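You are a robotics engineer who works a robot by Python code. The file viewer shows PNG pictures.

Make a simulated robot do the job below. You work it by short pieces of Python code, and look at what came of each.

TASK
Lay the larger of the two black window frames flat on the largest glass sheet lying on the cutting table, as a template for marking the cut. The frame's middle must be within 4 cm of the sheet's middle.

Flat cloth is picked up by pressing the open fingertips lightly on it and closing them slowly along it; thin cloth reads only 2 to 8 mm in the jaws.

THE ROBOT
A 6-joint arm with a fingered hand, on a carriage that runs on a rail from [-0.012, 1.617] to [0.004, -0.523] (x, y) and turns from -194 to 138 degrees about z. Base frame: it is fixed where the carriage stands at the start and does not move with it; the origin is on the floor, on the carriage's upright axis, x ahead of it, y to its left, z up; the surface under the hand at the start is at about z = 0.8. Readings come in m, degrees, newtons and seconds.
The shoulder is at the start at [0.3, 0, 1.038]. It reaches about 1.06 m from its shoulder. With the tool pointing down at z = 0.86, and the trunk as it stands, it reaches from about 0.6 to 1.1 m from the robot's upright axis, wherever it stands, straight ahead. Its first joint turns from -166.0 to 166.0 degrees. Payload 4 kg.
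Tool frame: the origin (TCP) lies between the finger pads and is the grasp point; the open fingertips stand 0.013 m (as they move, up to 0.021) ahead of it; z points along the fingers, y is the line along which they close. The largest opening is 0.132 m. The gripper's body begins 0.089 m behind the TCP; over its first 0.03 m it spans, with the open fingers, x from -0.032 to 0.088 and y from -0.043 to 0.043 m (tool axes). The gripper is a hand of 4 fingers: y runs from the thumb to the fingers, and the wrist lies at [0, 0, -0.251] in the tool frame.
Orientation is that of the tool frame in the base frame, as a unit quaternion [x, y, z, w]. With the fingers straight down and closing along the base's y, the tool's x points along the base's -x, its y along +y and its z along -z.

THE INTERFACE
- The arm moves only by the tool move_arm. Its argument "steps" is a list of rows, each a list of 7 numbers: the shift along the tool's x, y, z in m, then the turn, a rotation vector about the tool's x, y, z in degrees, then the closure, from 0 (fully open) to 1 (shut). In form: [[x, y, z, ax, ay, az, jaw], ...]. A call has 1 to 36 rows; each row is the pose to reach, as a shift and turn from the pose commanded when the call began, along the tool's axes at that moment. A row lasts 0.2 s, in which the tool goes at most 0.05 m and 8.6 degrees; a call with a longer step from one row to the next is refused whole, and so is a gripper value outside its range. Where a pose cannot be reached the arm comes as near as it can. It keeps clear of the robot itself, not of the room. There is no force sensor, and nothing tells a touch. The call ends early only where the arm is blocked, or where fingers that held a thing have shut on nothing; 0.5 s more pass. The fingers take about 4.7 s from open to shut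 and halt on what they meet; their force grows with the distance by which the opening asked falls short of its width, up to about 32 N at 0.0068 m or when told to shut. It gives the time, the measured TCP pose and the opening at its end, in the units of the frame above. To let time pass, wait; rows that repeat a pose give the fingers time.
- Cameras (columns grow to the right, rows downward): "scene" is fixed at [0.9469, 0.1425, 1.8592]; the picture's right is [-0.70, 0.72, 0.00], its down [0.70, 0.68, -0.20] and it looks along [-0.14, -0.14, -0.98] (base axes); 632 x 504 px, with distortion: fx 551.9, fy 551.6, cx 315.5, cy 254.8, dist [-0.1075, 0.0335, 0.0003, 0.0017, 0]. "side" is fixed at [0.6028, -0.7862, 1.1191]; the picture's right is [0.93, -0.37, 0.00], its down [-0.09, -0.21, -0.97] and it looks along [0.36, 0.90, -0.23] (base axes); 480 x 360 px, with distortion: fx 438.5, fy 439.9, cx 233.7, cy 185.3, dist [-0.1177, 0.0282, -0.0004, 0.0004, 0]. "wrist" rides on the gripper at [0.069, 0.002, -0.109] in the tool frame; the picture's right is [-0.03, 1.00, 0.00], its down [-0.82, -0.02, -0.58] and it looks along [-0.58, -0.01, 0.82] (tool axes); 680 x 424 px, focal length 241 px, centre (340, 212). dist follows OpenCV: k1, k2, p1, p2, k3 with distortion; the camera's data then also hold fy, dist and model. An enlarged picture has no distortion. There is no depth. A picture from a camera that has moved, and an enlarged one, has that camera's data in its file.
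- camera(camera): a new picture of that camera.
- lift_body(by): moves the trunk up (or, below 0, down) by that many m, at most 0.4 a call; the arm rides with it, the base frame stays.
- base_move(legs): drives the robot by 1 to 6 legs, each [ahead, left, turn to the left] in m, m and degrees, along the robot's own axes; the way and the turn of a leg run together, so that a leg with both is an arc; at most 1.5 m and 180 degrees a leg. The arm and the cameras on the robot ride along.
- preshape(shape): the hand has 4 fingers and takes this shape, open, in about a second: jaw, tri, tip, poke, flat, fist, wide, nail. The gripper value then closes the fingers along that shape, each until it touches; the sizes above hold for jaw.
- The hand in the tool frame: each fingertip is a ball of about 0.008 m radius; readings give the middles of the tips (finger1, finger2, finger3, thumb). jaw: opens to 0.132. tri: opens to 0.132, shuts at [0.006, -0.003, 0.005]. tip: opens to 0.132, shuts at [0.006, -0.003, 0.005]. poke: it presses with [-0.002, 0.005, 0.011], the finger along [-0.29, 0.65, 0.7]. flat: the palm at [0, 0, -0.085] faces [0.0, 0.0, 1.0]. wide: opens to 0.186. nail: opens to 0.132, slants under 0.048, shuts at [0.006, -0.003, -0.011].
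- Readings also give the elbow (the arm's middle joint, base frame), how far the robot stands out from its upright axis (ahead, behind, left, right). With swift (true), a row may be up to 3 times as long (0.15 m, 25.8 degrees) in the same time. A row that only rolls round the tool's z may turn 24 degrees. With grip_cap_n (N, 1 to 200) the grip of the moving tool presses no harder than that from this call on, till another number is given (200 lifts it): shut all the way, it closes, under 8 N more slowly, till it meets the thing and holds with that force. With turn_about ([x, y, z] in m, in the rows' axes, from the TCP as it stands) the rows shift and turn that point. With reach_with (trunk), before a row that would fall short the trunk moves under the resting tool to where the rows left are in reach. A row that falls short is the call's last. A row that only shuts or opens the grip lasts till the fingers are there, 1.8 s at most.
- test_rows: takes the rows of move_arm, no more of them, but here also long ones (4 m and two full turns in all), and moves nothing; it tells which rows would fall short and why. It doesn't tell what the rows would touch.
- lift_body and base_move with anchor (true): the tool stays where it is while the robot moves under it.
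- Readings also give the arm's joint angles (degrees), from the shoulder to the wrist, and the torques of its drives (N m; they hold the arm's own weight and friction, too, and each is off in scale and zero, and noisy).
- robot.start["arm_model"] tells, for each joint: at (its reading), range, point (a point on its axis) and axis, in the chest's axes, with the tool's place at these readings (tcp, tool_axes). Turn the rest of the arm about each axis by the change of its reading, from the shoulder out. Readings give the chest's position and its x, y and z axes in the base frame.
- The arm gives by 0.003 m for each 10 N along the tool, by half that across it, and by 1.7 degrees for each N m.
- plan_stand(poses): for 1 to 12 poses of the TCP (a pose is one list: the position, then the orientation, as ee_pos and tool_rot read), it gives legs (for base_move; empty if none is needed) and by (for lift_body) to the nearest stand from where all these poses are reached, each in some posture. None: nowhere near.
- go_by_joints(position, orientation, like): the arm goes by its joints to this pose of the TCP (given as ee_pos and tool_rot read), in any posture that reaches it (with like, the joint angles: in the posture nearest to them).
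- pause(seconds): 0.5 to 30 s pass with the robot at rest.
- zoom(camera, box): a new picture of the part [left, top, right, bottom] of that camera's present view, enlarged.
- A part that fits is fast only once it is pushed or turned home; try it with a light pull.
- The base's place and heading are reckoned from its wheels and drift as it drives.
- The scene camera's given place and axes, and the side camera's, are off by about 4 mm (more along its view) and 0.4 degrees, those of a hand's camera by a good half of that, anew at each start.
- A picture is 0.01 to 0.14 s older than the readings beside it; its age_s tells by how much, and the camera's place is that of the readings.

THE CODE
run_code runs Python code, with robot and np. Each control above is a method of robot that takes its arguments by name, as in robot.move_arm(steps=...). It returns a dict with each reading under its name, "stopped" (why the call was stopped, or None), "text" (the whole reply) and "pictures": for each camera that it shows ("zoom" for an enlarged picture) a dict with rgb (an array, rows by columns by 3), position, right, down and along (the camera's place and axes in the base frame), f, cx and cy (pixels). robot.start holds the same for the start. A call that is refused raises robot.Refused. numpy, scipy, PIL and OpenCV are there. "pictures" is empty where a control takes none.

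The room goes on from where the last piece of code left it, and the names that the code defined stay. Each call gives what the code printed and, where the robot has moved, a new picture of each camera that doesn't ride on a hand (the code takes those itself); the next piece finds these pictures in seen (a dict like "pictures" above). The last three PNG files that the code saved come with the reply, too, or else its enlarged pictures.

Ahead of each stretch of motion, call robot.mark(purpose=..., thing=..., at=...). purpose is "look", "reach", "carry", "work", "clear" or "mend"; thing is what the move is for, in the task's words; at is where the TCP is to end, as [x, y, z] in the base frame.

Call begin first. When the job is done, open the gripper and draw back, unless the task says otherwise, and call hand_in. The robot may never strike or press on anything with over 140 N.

Request:
begin()

```text
The code runs in /workdir/runs/start0.
t: 0.0
ee_pos: [0.7267, 0.1782, 1.0613]
tool_rot: [0.0, 1.0, 0.001, 0.0]
opening: 0.132
shape: jaw
fingertips: [[0.018, 0.074, 0.0052], [-0.0182, 0.0739, 0.0051], [-0.0184, -0.0749, 0.0051], [0.0178, -0.0735, 0.0053]]
joint angles: [-22.7, 9.6, 0.0, 107.6, 0.0, 62.8, -67.3]
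joint torques: [-0.02, -13.4, 0.53, -7.71, 0.04, 0.1, -0.05]
elbow: [0.4025, 0.0416, 1.4494]
trunk travel left (down, up): [-0.353, 0.276]
robot x, y, heading: [0.0056, 0.0006, 0.1]
stands out: [0.784, 0.3, 1.848, 0.754]
chest position: [0.3003, 0.0001, 1.0377]
chest axes: [[1.0, 0.0, 0.0], [0.0, 1.0, 0.0], [0.0, 0.0, 1.0]]
at 0 s; pictures: scene, side
```

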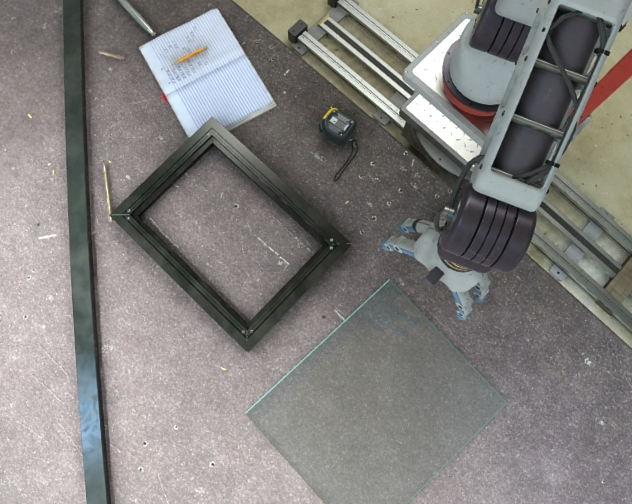

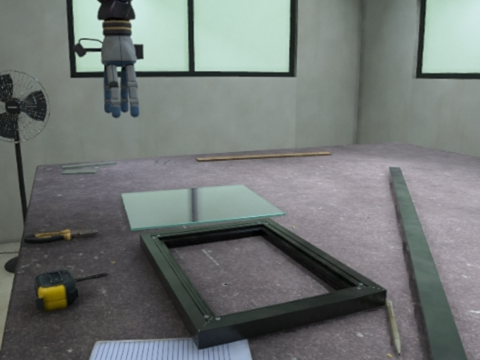

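```python
from PIL import Image
print(robot.start.keys())
print(robot.start['arm_model'])
for k,v in robot.start['pictures'].items():
    print(k,{a:b for a,b in v.items() if a!='rgb'})
r=robot.camera(camera='wrist')
w=r['pictures']['wrist']
print({a:b for a,b in w.items() if a!='rgb'})
Image.fromarray(w['rgb']).resize((1360,848),Image.LANCZOS).save('w0.png')
Image.fromarray(robot.start['pictures']['scene']['rgb']).resize((1264,1008),Image.LANCZOS).save('s0.png')
Image.fromarray(robot.start['pictures']['side']['rgb']).resize((1440,1080),Image.LANCZOS).save('d0.png')
```

```text
dict_keys(['stopped', 'text', 't', 'ee_pos', 'tool_rot', 'opening', 'shape', 'fingertips', 'joint angles', 'joint torques', 'elbow', 'trunk travel left (down, up)', 'robot x, y, heading', 'stands out', 'chest position', 'chest axes', 'pictures', 'arm_model'])
{'at': [-22.67, 9.61, 0.0, 107.6, -0.01, 62.78, -67.33], 'range': [[-164.0, 164.0], [-84.0, 118.0], [0.0, 0.0], [2.0, 147.0], [-164.0, 164.0], [-115.0, 115.0], [-172.0, 172.0]], 'point': [[0.0, 0.0, -0.1625], [0.0, 0.0, 0.0], [0.0196, 0.0082, 0.1254], [0.1018, 0.0425, 0.4114], [0.2174, 0.0908, 0.3919], [0.4272, 0.1785, 0.275], [0.4272, 0.1785, 0.205]], 'axis': [[0.0, 0.0, -1.0], [-0.3855, 0.9227, 0.0], [0.0, 0.0, 0.0], [-0.3855, 0.9227, 0.0], [0.8206, 0.3428, -0.4573], [-0.3855, 0.9227, -0.0001], [0.0001, -0.0001, -1.0]], 'slides': [False, False, False, False, False, False, False], 'tcp': [0.4272, 0.1785, 0.0237], 'tool_axes': [[-1.0, -0.0001, -0.0001], [-0.0001, 1.0, -0.0001], [0.0001, -0.0001, -1.0]]}
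scene {'position': array([0.9469, 0.1425, 1.8592]), 'right': array([-0.6966,  0.7175,  0.    ]), 'down': array([ 0.703 ,  0.6825, -0.2003]), 'along': array([-0.1437, -0.1395, -0.9797]), 'f': 551.9, 'cx': 315.5, 'cy': 254.8, 'fy': 551.6, 'dist': array([-0.1075,  0.0335,  0.0003,  0.0017,  0.    ]), 'model': 'radial', 'age_s': 0.096}
wrist {'position': array([0.6574, 0.1806, 1.1711]), 'right': array([2.530e-02, 9.997e-01, 6.000e-04]), 'down': array([ 0.8156, -0.0209,  0.5782]), 'along': array([ 0.578 , -0.0141, -0.8159]), 'f': 240.7, 'cx': 340.0, 'cy': 212.0, 'age_s': 0.118}
side {'position': array([ 0.6028, -0.7862,  1.1191]), 'right': array([ 0.9288, -0.3707,  0.    ]), 'down': array([-0.0856, -0.2145, -0.973 ]), 'along': array([ 0.3606,  0.9037, -0.2309]), 'f': 438.5, 'cx': 233.7, 'cy': 185.3, 'fy': 439.9, 'dist': array([-0.1177,  0.0282, -0.0004,  0.0004,  0.    ]), 'model': 'radial', 'age_s': 0.101}
{'position': array([0.6574, 0.1806, 1.1711]), 'right': array([2.530e-02, 9.997e-01, 6.000e-04]), 'down': array([ 0.8156, -0.0209,  0.5782]), 'along': array([ 0.578 , -0.0141, -0.8159]), 'f': 240.7, 'cx': 340.0, 'cy': 212.0, 'age_s': 0.118}
at 0 s; pictures: w0.png, s0.png, d0.png
```

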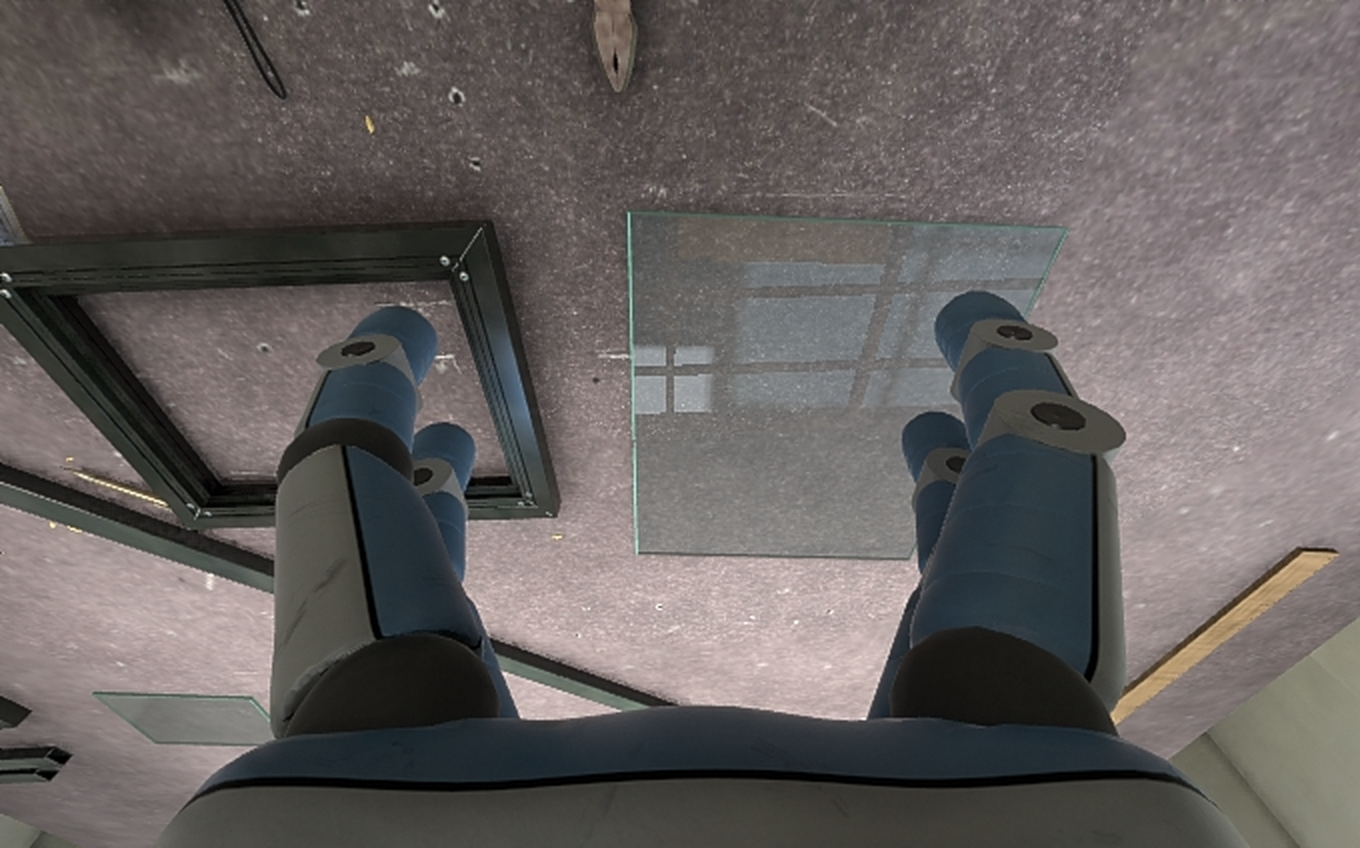

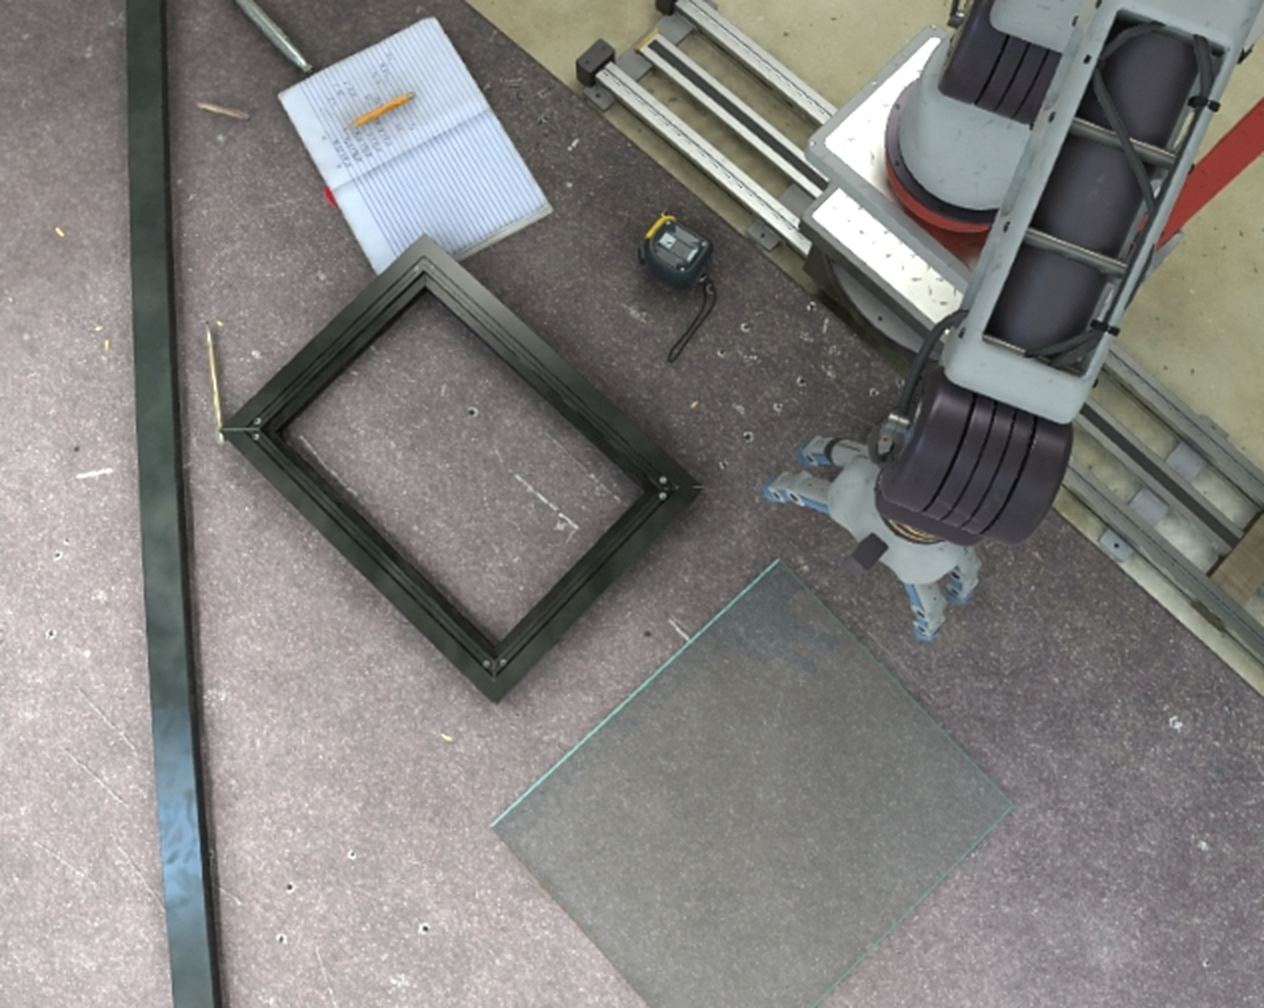

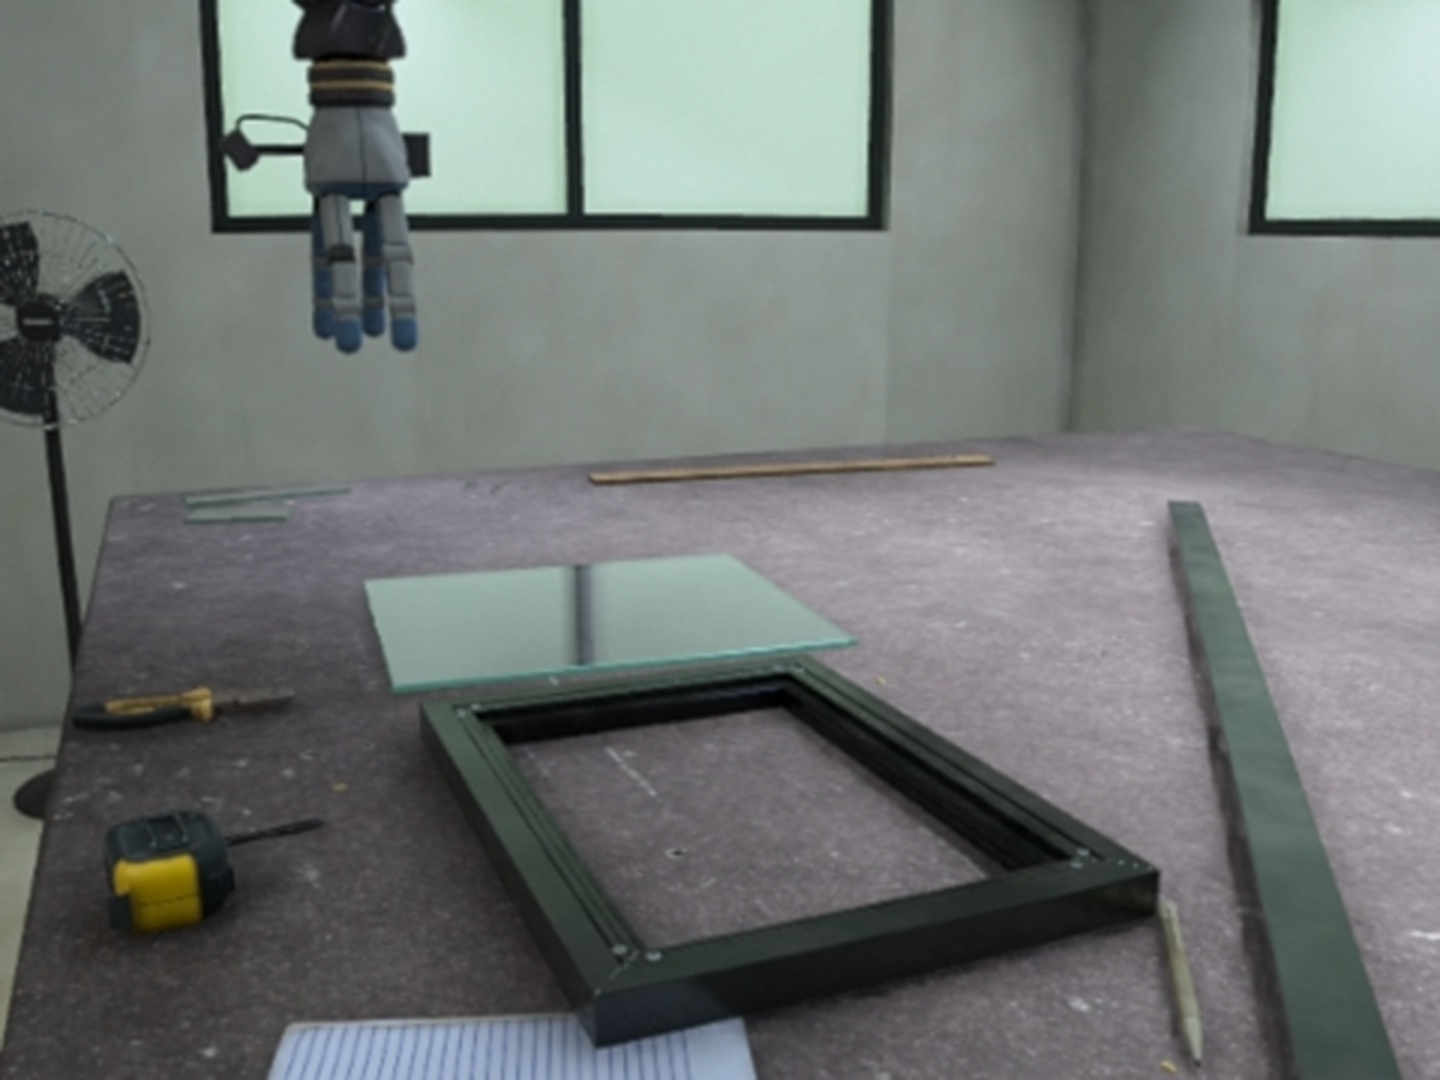

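```python
import cv2
def ray(c,u,v):
    K=np.array([[c['f'],0,c['cx']],[0,c.get('fy',c['f']),c['cy']],[0,0,1]])
    d=c.get('dist',None)
    p=cv2.undistortPoints(np.array([[[u,v]]],float),K,np.zeros(5) if d is None else np.array(d,float))[0,0]
    r=p[0]*c['right']+p[1]*c['down']+c['along']
    return r/np.linalg.norm(r)
def onz(c,u,v,z):
    r=ray(c,u,v); return c['position']+r*(z-c['position'][2])/r[2]
def proj(c,P):
    P=np.atleast_2d(P)-c['position']
    x=P@c['right'];y=P@c['down'];z=P@c['along']
    x=x/z;y=y/z
    d=c.get('dist',None)
    if d is not None:
        r2=x*x+y*y;k=1+d[0]*r2+d[1]*r2*r2+d[4]*r2**3
        x,y=x*k+2*d[2]*x*y+d[3]*(r2+2*x*x), y*k+d[2]*(r2+2*y*y)+2*d[3]*x*y
    u=c['f']*x+c['cx'];v=c.get('fy',c['f'])*y+c['cy']
    u[z<=0]=-1e4
    return np.stack([u,v],1)
def ortho(c,z,xr,yr,res):
    xs=np.arange(xr[1],xr[0],-res);ys=np.arange(yr[1],yr[0],-res)
    X,Y=np.meshgrid(xs,ys,indexing='ij')
    uv=proj(c,np.stack([X.ravel(),Y.ravel(),np.full(X.size,z)],1)).astype(np.float32)
    return cv2.remap(c['rgb'],uv[:,0].reshape(X.shape),uv[:,1].reshape(X.shape),cv2.INTER_LINEAR)
S=robot.start['pictures']['scene'];D=robot.start['pictures']['side']
ims=[ortho(c,0.8,(0.3,2.5),(-1.6,1.6),0.005) for c in (S,D,w)]
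Image.fromarray(np.vstack(ims)).save('o.png')
for n,p in dict(g1=(389.5,280),g2=(506.5,403),g3=(246,412.5)).items(): print(n,onz(S,*p,0.805))
for n,p in dict(f1=(212,117.5),f2=(350.5,243.5),f3=(248,351),f4=(110,215)).items(): print(n,onz(S,*p,0.83))
for p in [(47,346),(126,349),(78,371),(0,350),(15,357),(35,378),(0,390)]: print(p,onz(w,*p,0.8))
z=robot.zoom(camera='wrist',box=[0,300,200,424])
Image.fromarray(z['pictures']['zoom']['rgb']).save('z1.png')
print(z['pictures']['zoom']['rgb'].shape)
```

```text
g1 [0.72828342 0.12977969 0.805     ]
g2 [0.74646178 0.44832807 0.805     ]
g3 [1.09748658 0.10821325 0.805     ]
f1 [ 0.73818425 -0.35313633  0.83      ]
f2 [0.73349531 0.02858971 0.83      ]
f3 [1.01305212 0.03283939 0.83      ]
f4 [ 1.02009072 -0.3496665   0.83      ]
(47, 346) [ 1.40843105 -0.7515011   0.8       ]
(126, 349) [ 1.43390427 -0.51600808  0.8       ]
(78, 371) [ 1.5874561  -0.77237958  0.8       ]
(0, 350) [ 1.4297086  -0.91928405  0.8       ]
(15, 357) [ 1.47753687 -0.90997999  0.8       ]
(35, 378) [ 1.64168949 -0.9696111   0.8       ]
(0, 390) [ 1.74964273 -1.19416327  0.8       ]
(424, 680, 3)
at 0 s; pictures: o.png, z1.png
```

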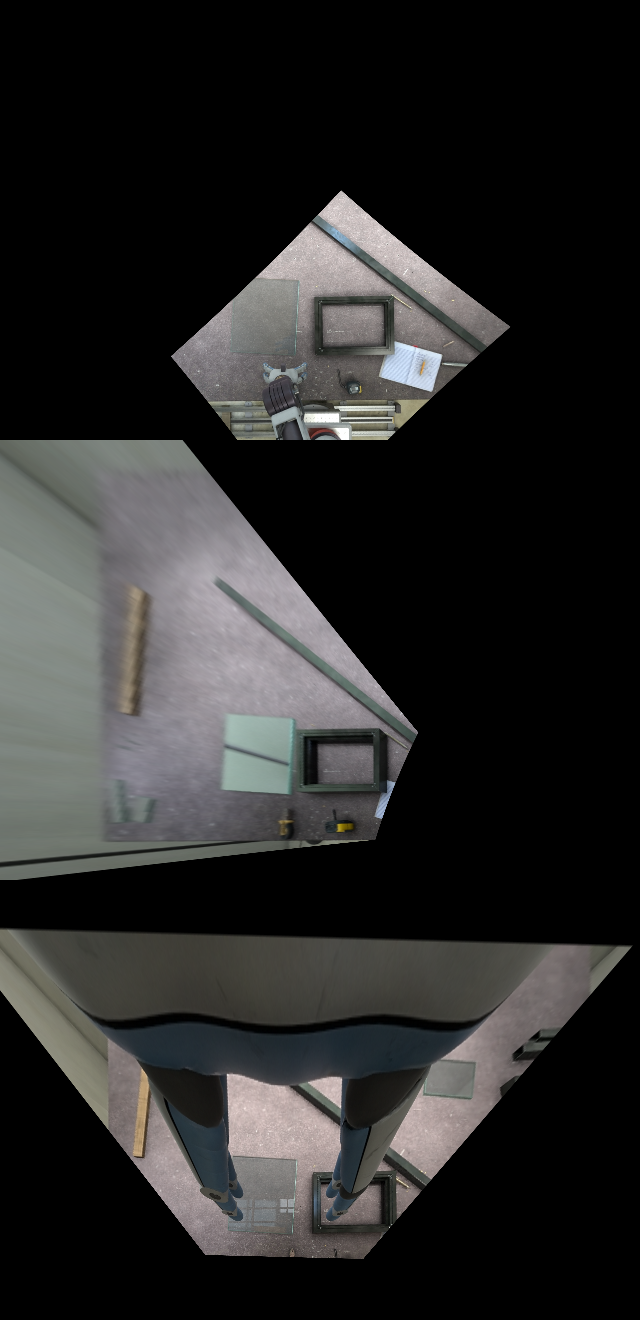

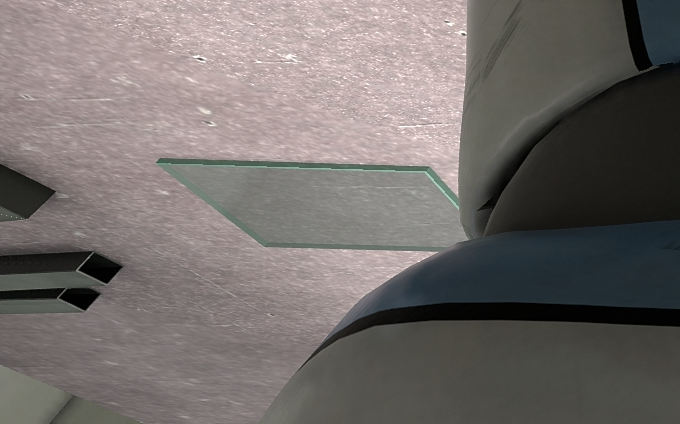

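```python
Z={}
for n,cam,box in [('a','side',[170,280,290,360]),('b','side',[120,200,300,290]),('c','wrist',[130,90,310,200])]:
    Z[n]=robot.zoom(camera=cam,box=box)['pictures']['zoom']
    im=Image.fromarray(Z[n]['rgb']);a=np.array(im.resize((im.width*2,im.height*2),Image.LANCZOS))/255.
    Image.fromarray((a**0.6*255).astype(np.uint8)).save(f'z{n}.png')
```

```text
at 0 s; pictures: za.png, zb.png, zc.png
```

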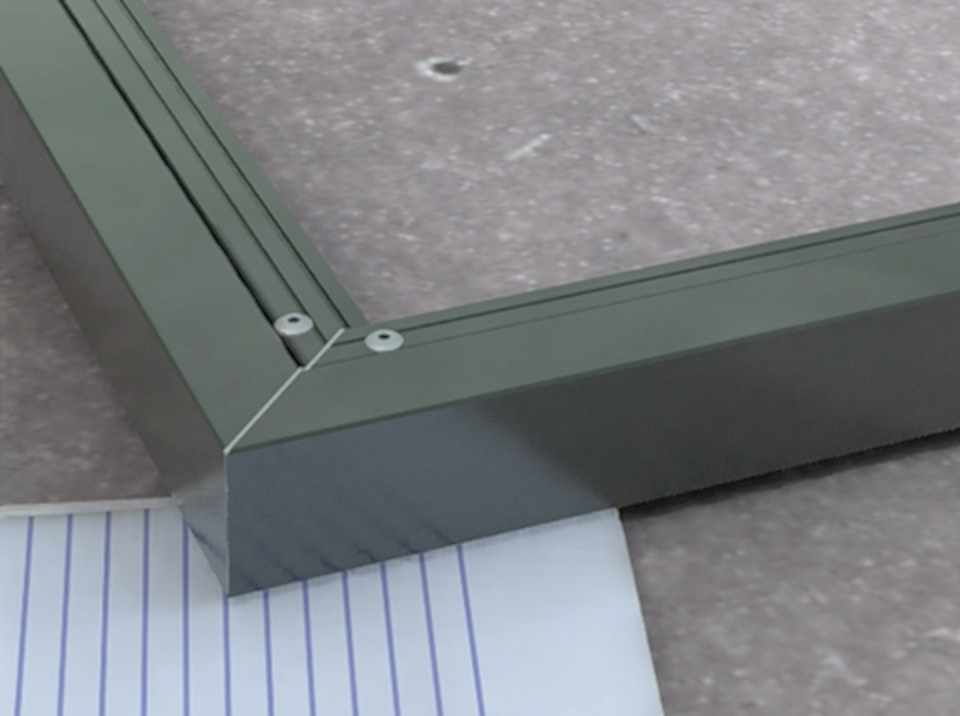

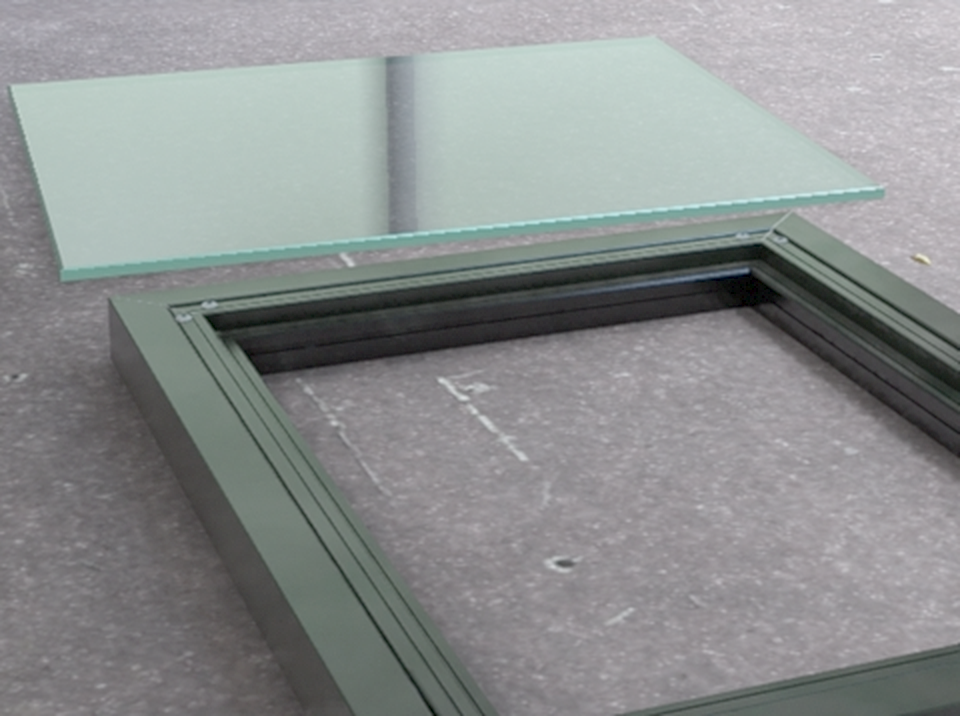

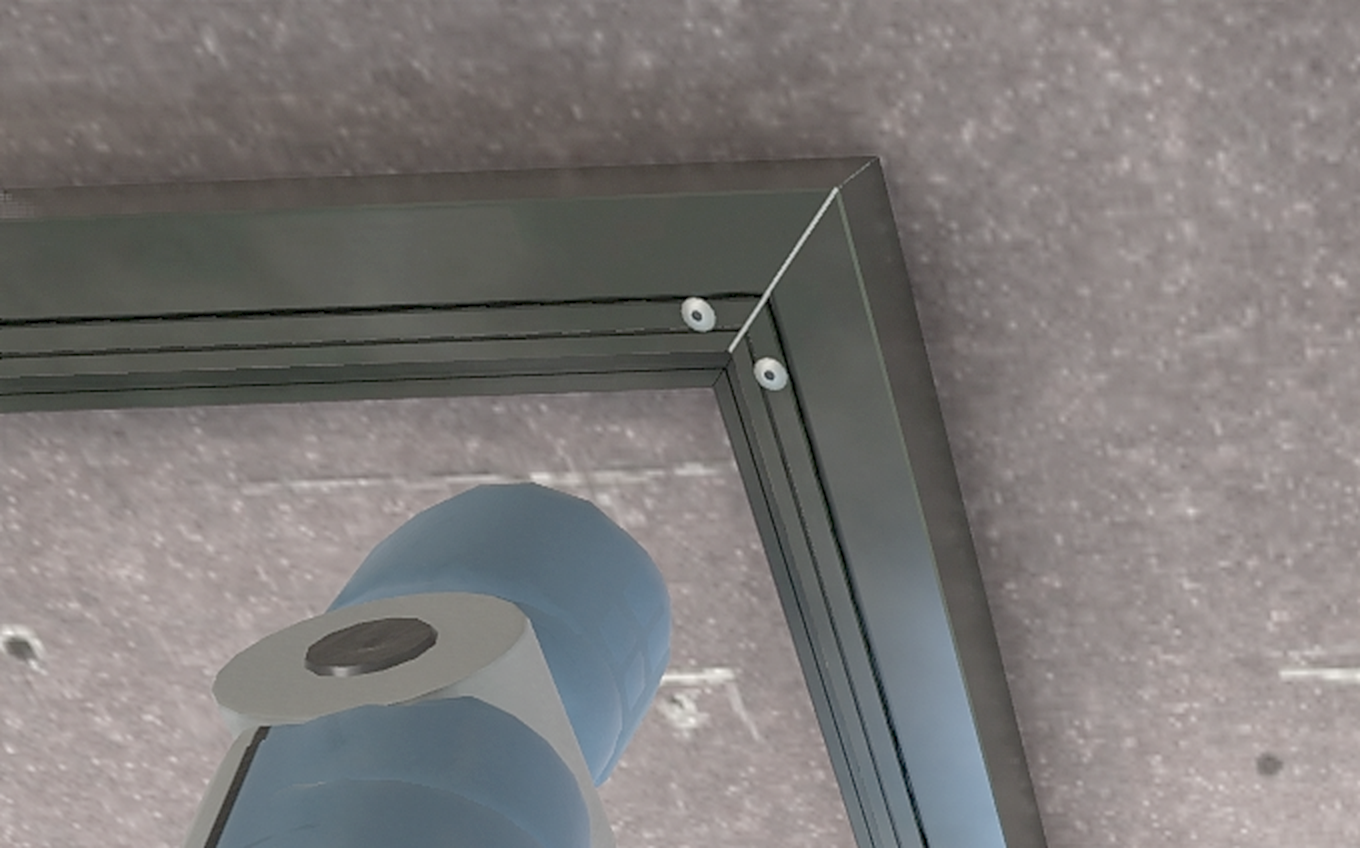

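```python
def zsave(n,cam,box,g=0.6,s=2):
    Z[n]=robot.zoom(camera=cam,box=box)['pictures']['zoom']
    im=Image.fromarray(Z[n]['rgb']);a=np.array(im.resize((im.width*s,im.height*s),Image.LANCZOS))/255.
    Image.fromarray((a**g*255).astype(np.uint8)).save(f'z{n}.png')
zsave('d','scene',[80,110,390,360])
zsave('e','scene',[230,270,524,504],g=1)
zsave('f','side',[300,255,420,345])
```

```text
at 0 s; pictures: zd.png, ze.png, zf.png
```

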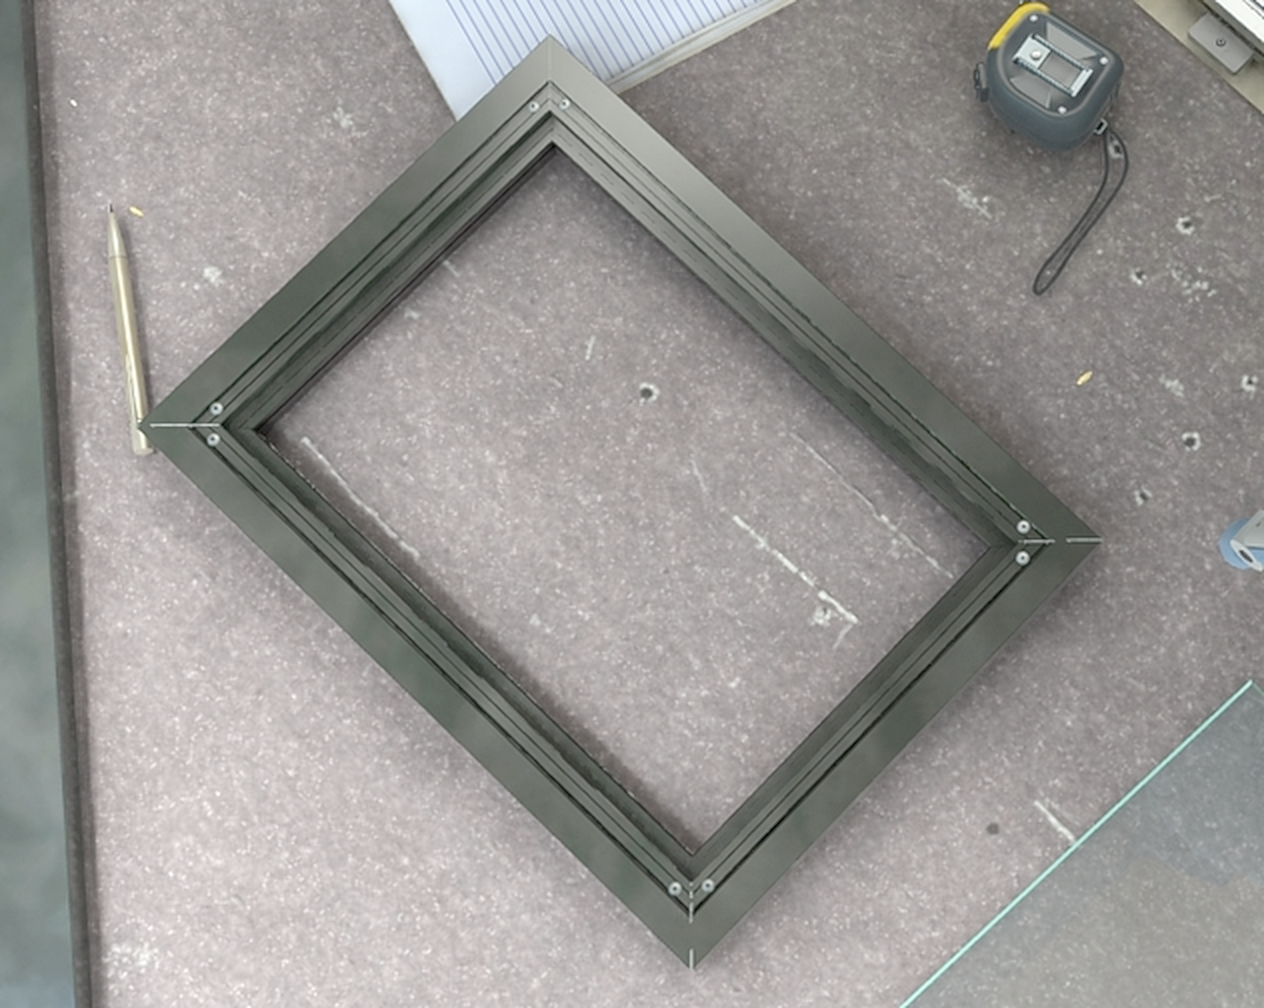

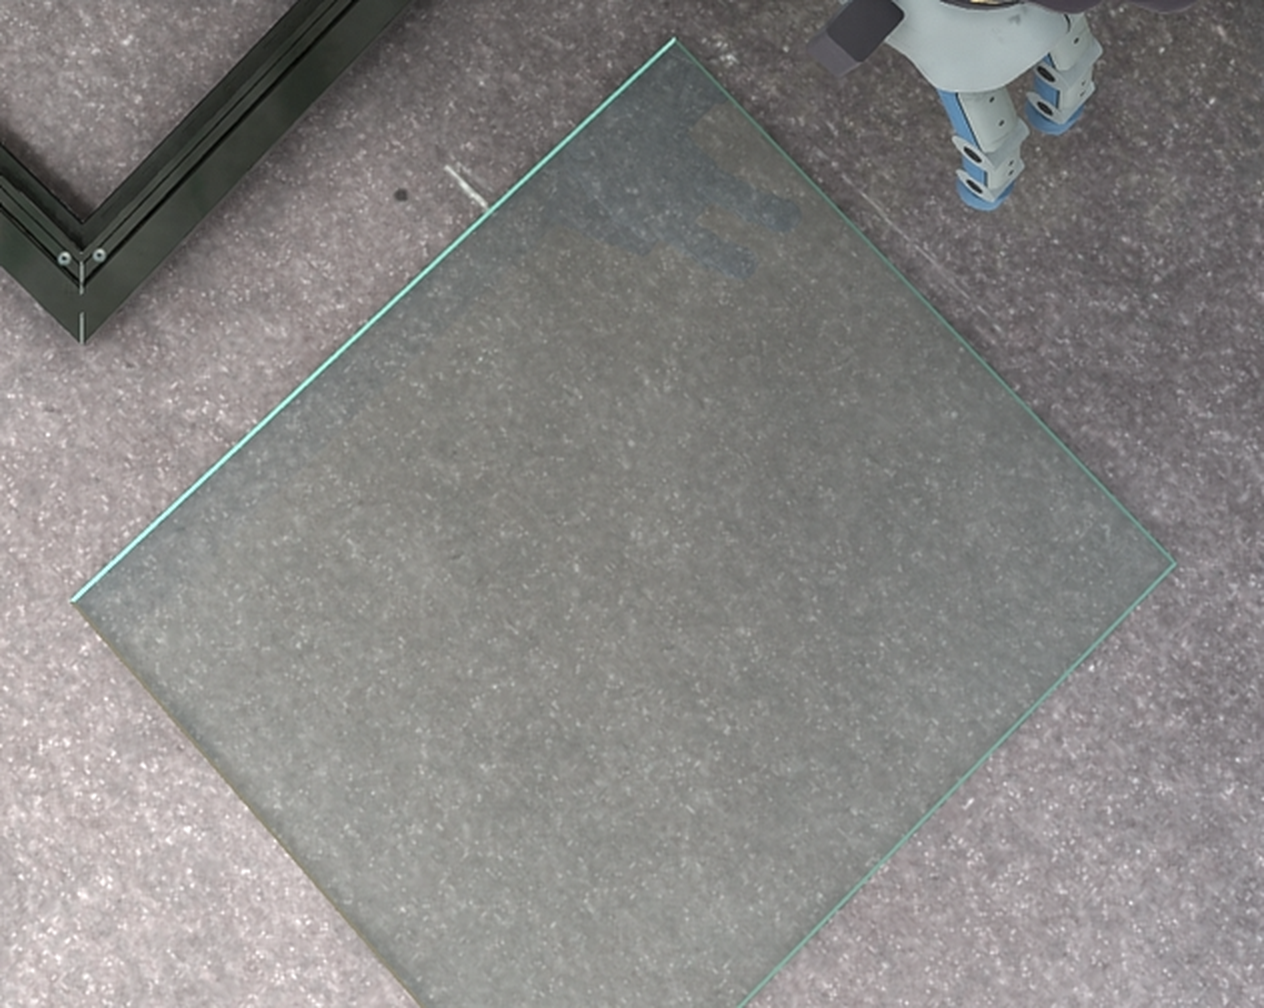

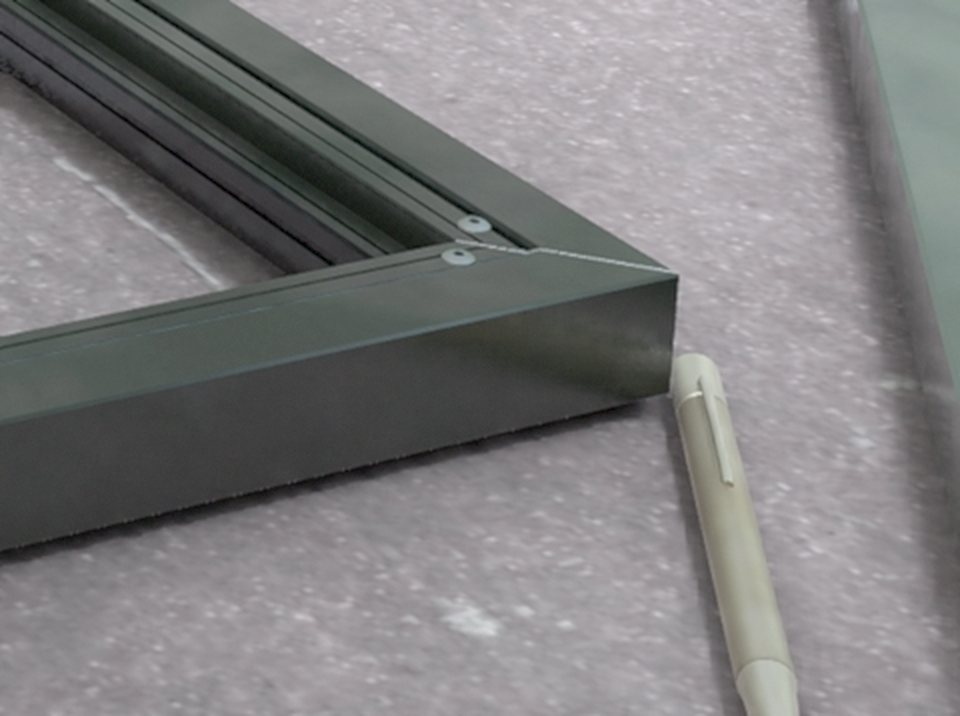

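```python
def h(p,s=2): return ((p[0]+.5)/s-.5,(p[1]+.5)/s-.5)
def tri(obs):
    A=np.zeros((3,3));b=np.zeros(3);L=[]
    for c,p in obs:
        r=ray(c,*p);M=np.eye(3)-np.outer(r,r);A+=M;b+=M@c['position'];L.append((M,c['position']))
    P=np.linalg.solve(A,b)
    return P,[round(float(np.linalg.norm(M@(P-o))),4) for M,o in L]
np.set_printoptions(precision=4,suppress=True)
pts={
'f1':[(Z['d'],h((549,35))),(Z['a'],h((226,453)))],
'f2':[(Z['d'],h((1102,540))),(Z['b'],h((110,298))),(Z['c'],h((837,189)))],
'f2b':[(Z['b'],h((112,358))),(Z['c'],h((878,157)))],
'f2t':[(Z['b'],h((110,298))),(Z['c'],h((837,189)))],
'f3':[(Z['d'],h((692,968))),(Z['b'],h((792,211)))],
'f4':[(Z['d'],h((138,426))),(Z['f'],h((678,275)))],
'g1':[(Z['e'],h((675,39))),(Z['b'],h((62,270))),(w,h((628,212)))],
'g2':[(Z['e'],h((1176,564))),(Z['b'],h((10,86))),(w,h((1068,229)))],
'g3':[(Z['e'],h((72,600))),(Z['b'],h((885,187))),(w,h((637,553)))],
'g4':[(Z['b'],h((657,37))),(w,h((911,559)))],
'hole':[(Z['d'],h((647,393))),(Z['a'],h((446,68)))],
'dot':[(Z['d'],h((993,829))),(Z['c'],h((1269,765)))],
'riv':[(Z['d'],h((1023,527))),(Z['c'],h((697,315))),(Z['b'],h((182,316)))],
}
P={}
for k,o in pts.items():
    P[k],e=tri(o);print(k,P[k],e)
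# heights
def vert(c,p,xy):
    r=ray(c,*p);t=((xy[:2]-c['position'][:2])@r[:2])/(r[:2]@r[:2]);return c['position']+t*r
print(vert(Z['a'],h((226,453)),P['f1']),vert(Z['a'],h((229,596)),P['f1']))
print(vert(Z['f'],h((678,275)),P['f4']),vert(Z['f'],h((669,393)),P['f4']))
print(vert(Z['b'],h((62,270)),P['g1']),vert(Z['b'],h((62,281)),P['g1']))
for p,z in [((837,189),.828),((731,351),.826),((714,388),.815),((714,388),.81),((714,388),.82)]: print(onz(Z['c'],*h(p),z))
for p,z in [((1102,540),.828),((1015,541),.826),((990,546),.815)]: print(onz(Z['d'],*h(p),z))
```

```text
f1 [ 0.7346 -0.3517  0.8358] [0.0032, 0.0032]
f2 [0.7327 0.0364 0.8271] [0.0073, 0.0014, 0.0072]
f2b [0.7334 0.0435 0.8023] [0.0008, 0.0008]
f2t [0.7338 0.0436 0.8261] [0.0007, 0.0007]
f3 [1.0134 0.0335 0.8302] [0.0014, 0.0014]
f4 [ 1.0175 -0.3464  0.8335] [0.0036, 0.0036]
g1 [0.7291 0.1354 0.808 ] [0.0067, 0.0004, 0.0067]
g2 [0.7483 0.4492 0.8113] [0.0029, 0.0024, 0.0041]
g3 [1.0984 0.1135 0.8062] [0.0061, 0.0021, 0.0064]
g4 [1.1213 0.4395 0.8037] [0.0028, 0.0028]
hole [ 0.8295 -0.1895  0.8063] [0.0024, 0.0024]
dot [0.8693 0.094  0.8   ] [0.0068, 0.0068]
riv [0.7542 0.0045 0.8278] [0.0074, 0.0072, 0.0024]
[ 0.7315 -0.3508  0.836 ] [ 0.7315 -0.3508  0.8122]
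[ 1.015  -0.3441  0.8321] [ 1.0152 -0.3443  0.808 ]
[0.7286 0.1355 0.8081] [0.7284 0.1355 0.8034]
[0.734  0.0443 0.828 ]
[0.763  0.0157 0.826 ]
[0.7735 0.0049 0.815 ]
[0.7752 0.0024 0.81  ]
[0.7719 0.0074 0.82  ]
[0.7314 0.0293 0.828 ]
[ 0.761  -0.0011  0.826 ]
[ 0.7694 -0.0097  0.815 ]
at 0 s; pictures: none, as the robot has not moved
```

```python
zsave('g','side',[135,218,195,263],g=0.5)
zsave('h','wrist',[70,215,160,271],g=0.5)
zsave('i','wrist',[0,115,100,177],g=0.5)
for k in 'ghi': print(Z[k]['f'],Z[k]['cx'],Z[k]['cy'])
```

```text
3448.6 784.4 -257.2
1818.4 2040.0 -22.2
1636.5 2312.0 660.8
at 0 s; pictures: zg.png, zh.png, zi.png
```

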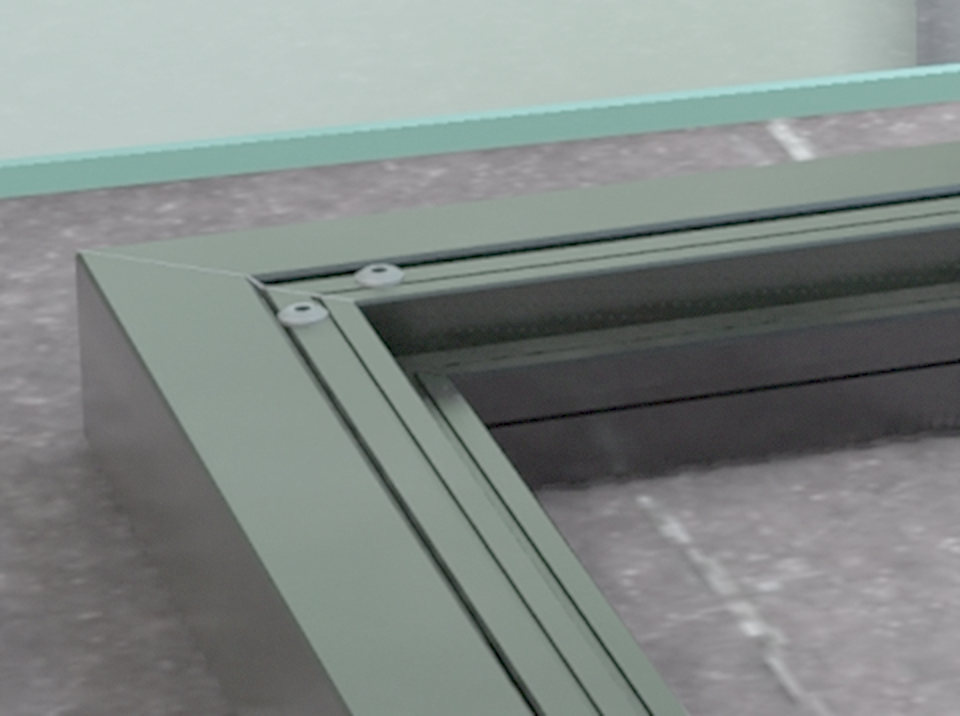

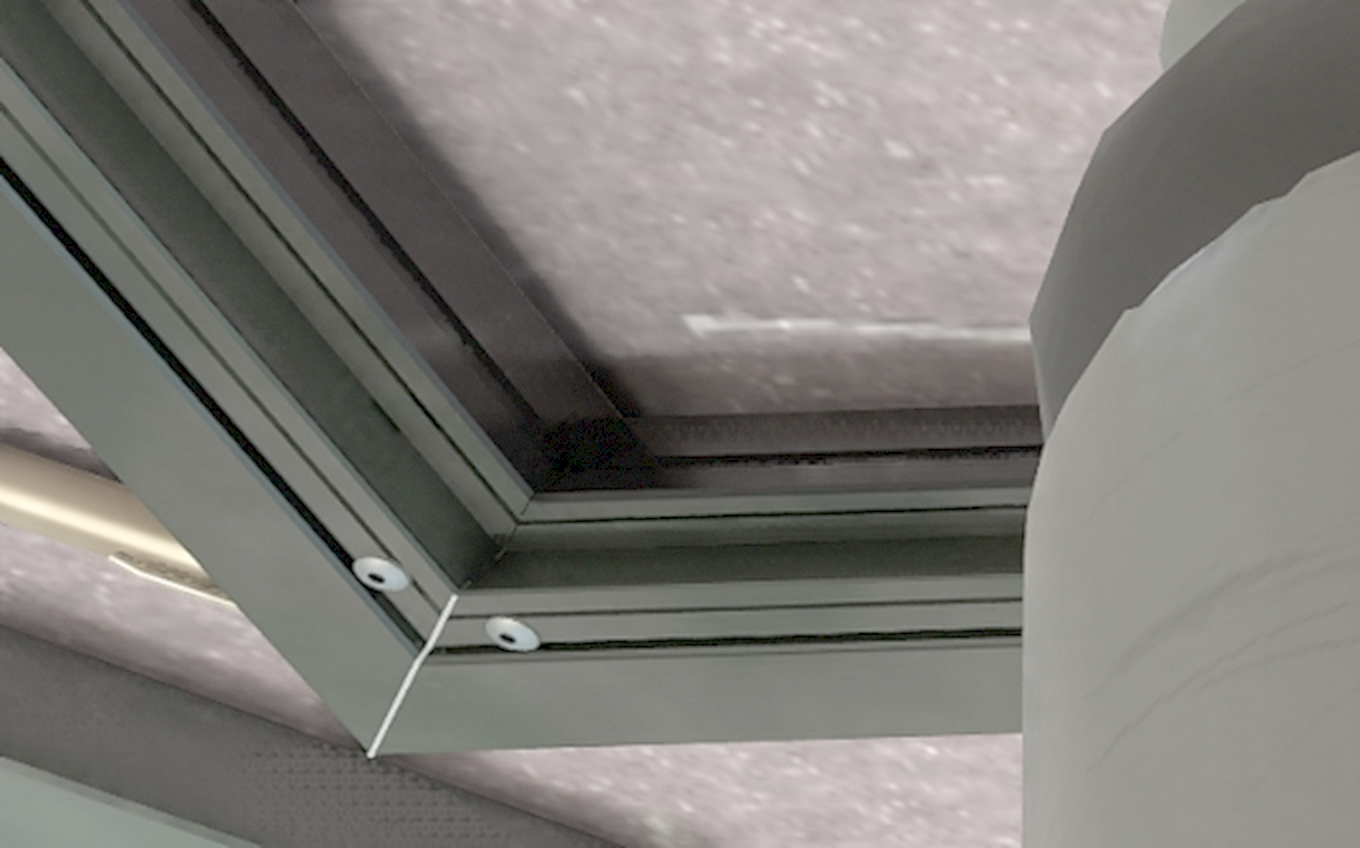

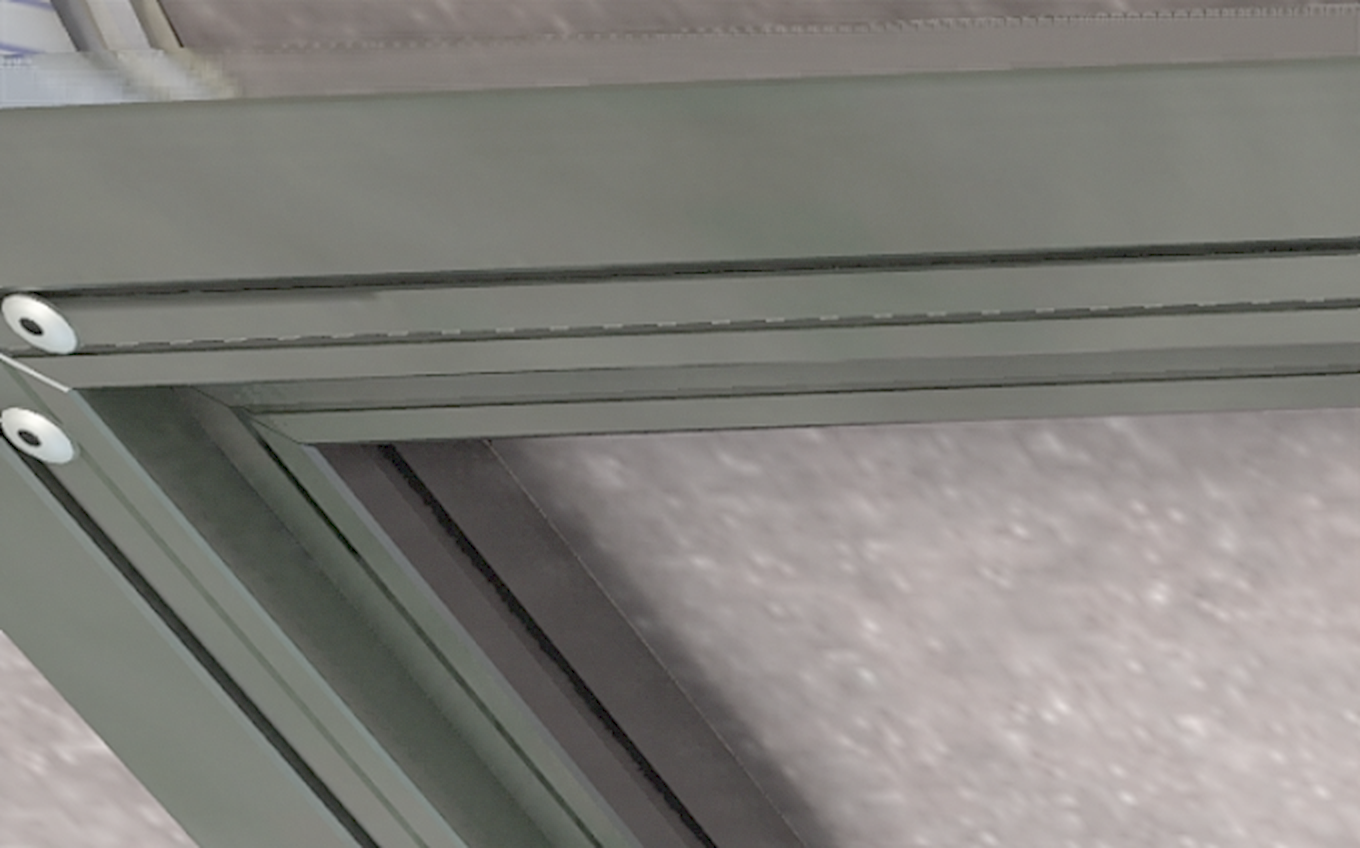

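```python
from scipy.spatial.transform import Rotation as Rot, Slerp
R0=Rot.from_quat([0,1,0,0])
def Ry(yaw): return Rot.from_euler('z',yaw,degrees=True)*R0
st=robot.start
p_s=np.array(st['ee_pos']);R_s=Rot.from_quat(st['tool_rot'])
camT={k:R_s.inv().apply(w[k]) for k in('right','down','along')};camP=R_s.inv().apply(w['position']-p_s)
mask=np.full((424,680,3),255,np.uint8)
poly=np.array([(160,848),(190,790),(270,735),(275,470),(320,360),(390,305),(440,340),(420,420),(475,440),(470,590),(520,715),(865,715),(915,590),(900,430),(950,400),(935,310),(990,290),(1125,420),(1125,690),(1115,735),(1200,785),(1245,848)])//2
cv2.fillPoly(mask,[poly.astype(np.int32)],(60,60,60))
def camat(p,R):
    c={k:R.apply(v) for k,v in camT.items()};c.update(position=p+R.apply(camP),f=w['f'],cx=340,cy=212,rgb=mask);return c
pre=np.array([0.754,-0.147,0.90])
def path1(s):
    p=p_s+(pre-p_s)*np.array([s,s,s**2]);return p,Ry(-89.4*s)
ims=[]
for s in (0.15,0.2,0.25,0.3,0.4,0.6):
    o=ortho(camat(*path1(s)),0.8,(0.3,2.5),(-1.6,0.6),0.005).copy()
    def px(x,y): return (int((0.6-y)/.005),int((2.5-x)/.005))
    cv2.rectangle(o,px(1.46,-0.88),px(1.1,-1.25),(255,0,0),1);cv2.rectangle(o,px(2.35,1.07),px(0.5,-1.35),(0,200,0),1)
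    ims.append(o)
Image.fromarray(np.vstack([np.hstack(ims[:3]),np.hstack(ims[3:])])).save('v.png')
zsave('j','wrist',[0,335,80,385],g=0.6)
print(onz(Z['h'],*h((371,757)),0.832),onz(Z['h'],*h((456,596)),0.830),onz(Z['h'],*h((532,495)),0.823))
print(onz(Z['i'],*h((0,108)),0.834),onz(Z['i'],*h((1359,57)),0.831),onz(Z['i'],*h((1359,406)),0.822),onz(Z['i'],*h((305,445)),0.825))
```

```text
[ 1.0175 -0.3303  0.832 ] [ 0.9897 -0.3033  0.83  ] [ 0.9785 -0.2922  0.823 ]
[ 0.7358 -0.2832  0.834 ] [ 0.7351 -0.1475  0.831 ] [ 0.7732 -0.1783  0.822 ] [ 0.7735 -0.2924  0.825 ]
at 0 s; pictures: v.png, zj.png
```

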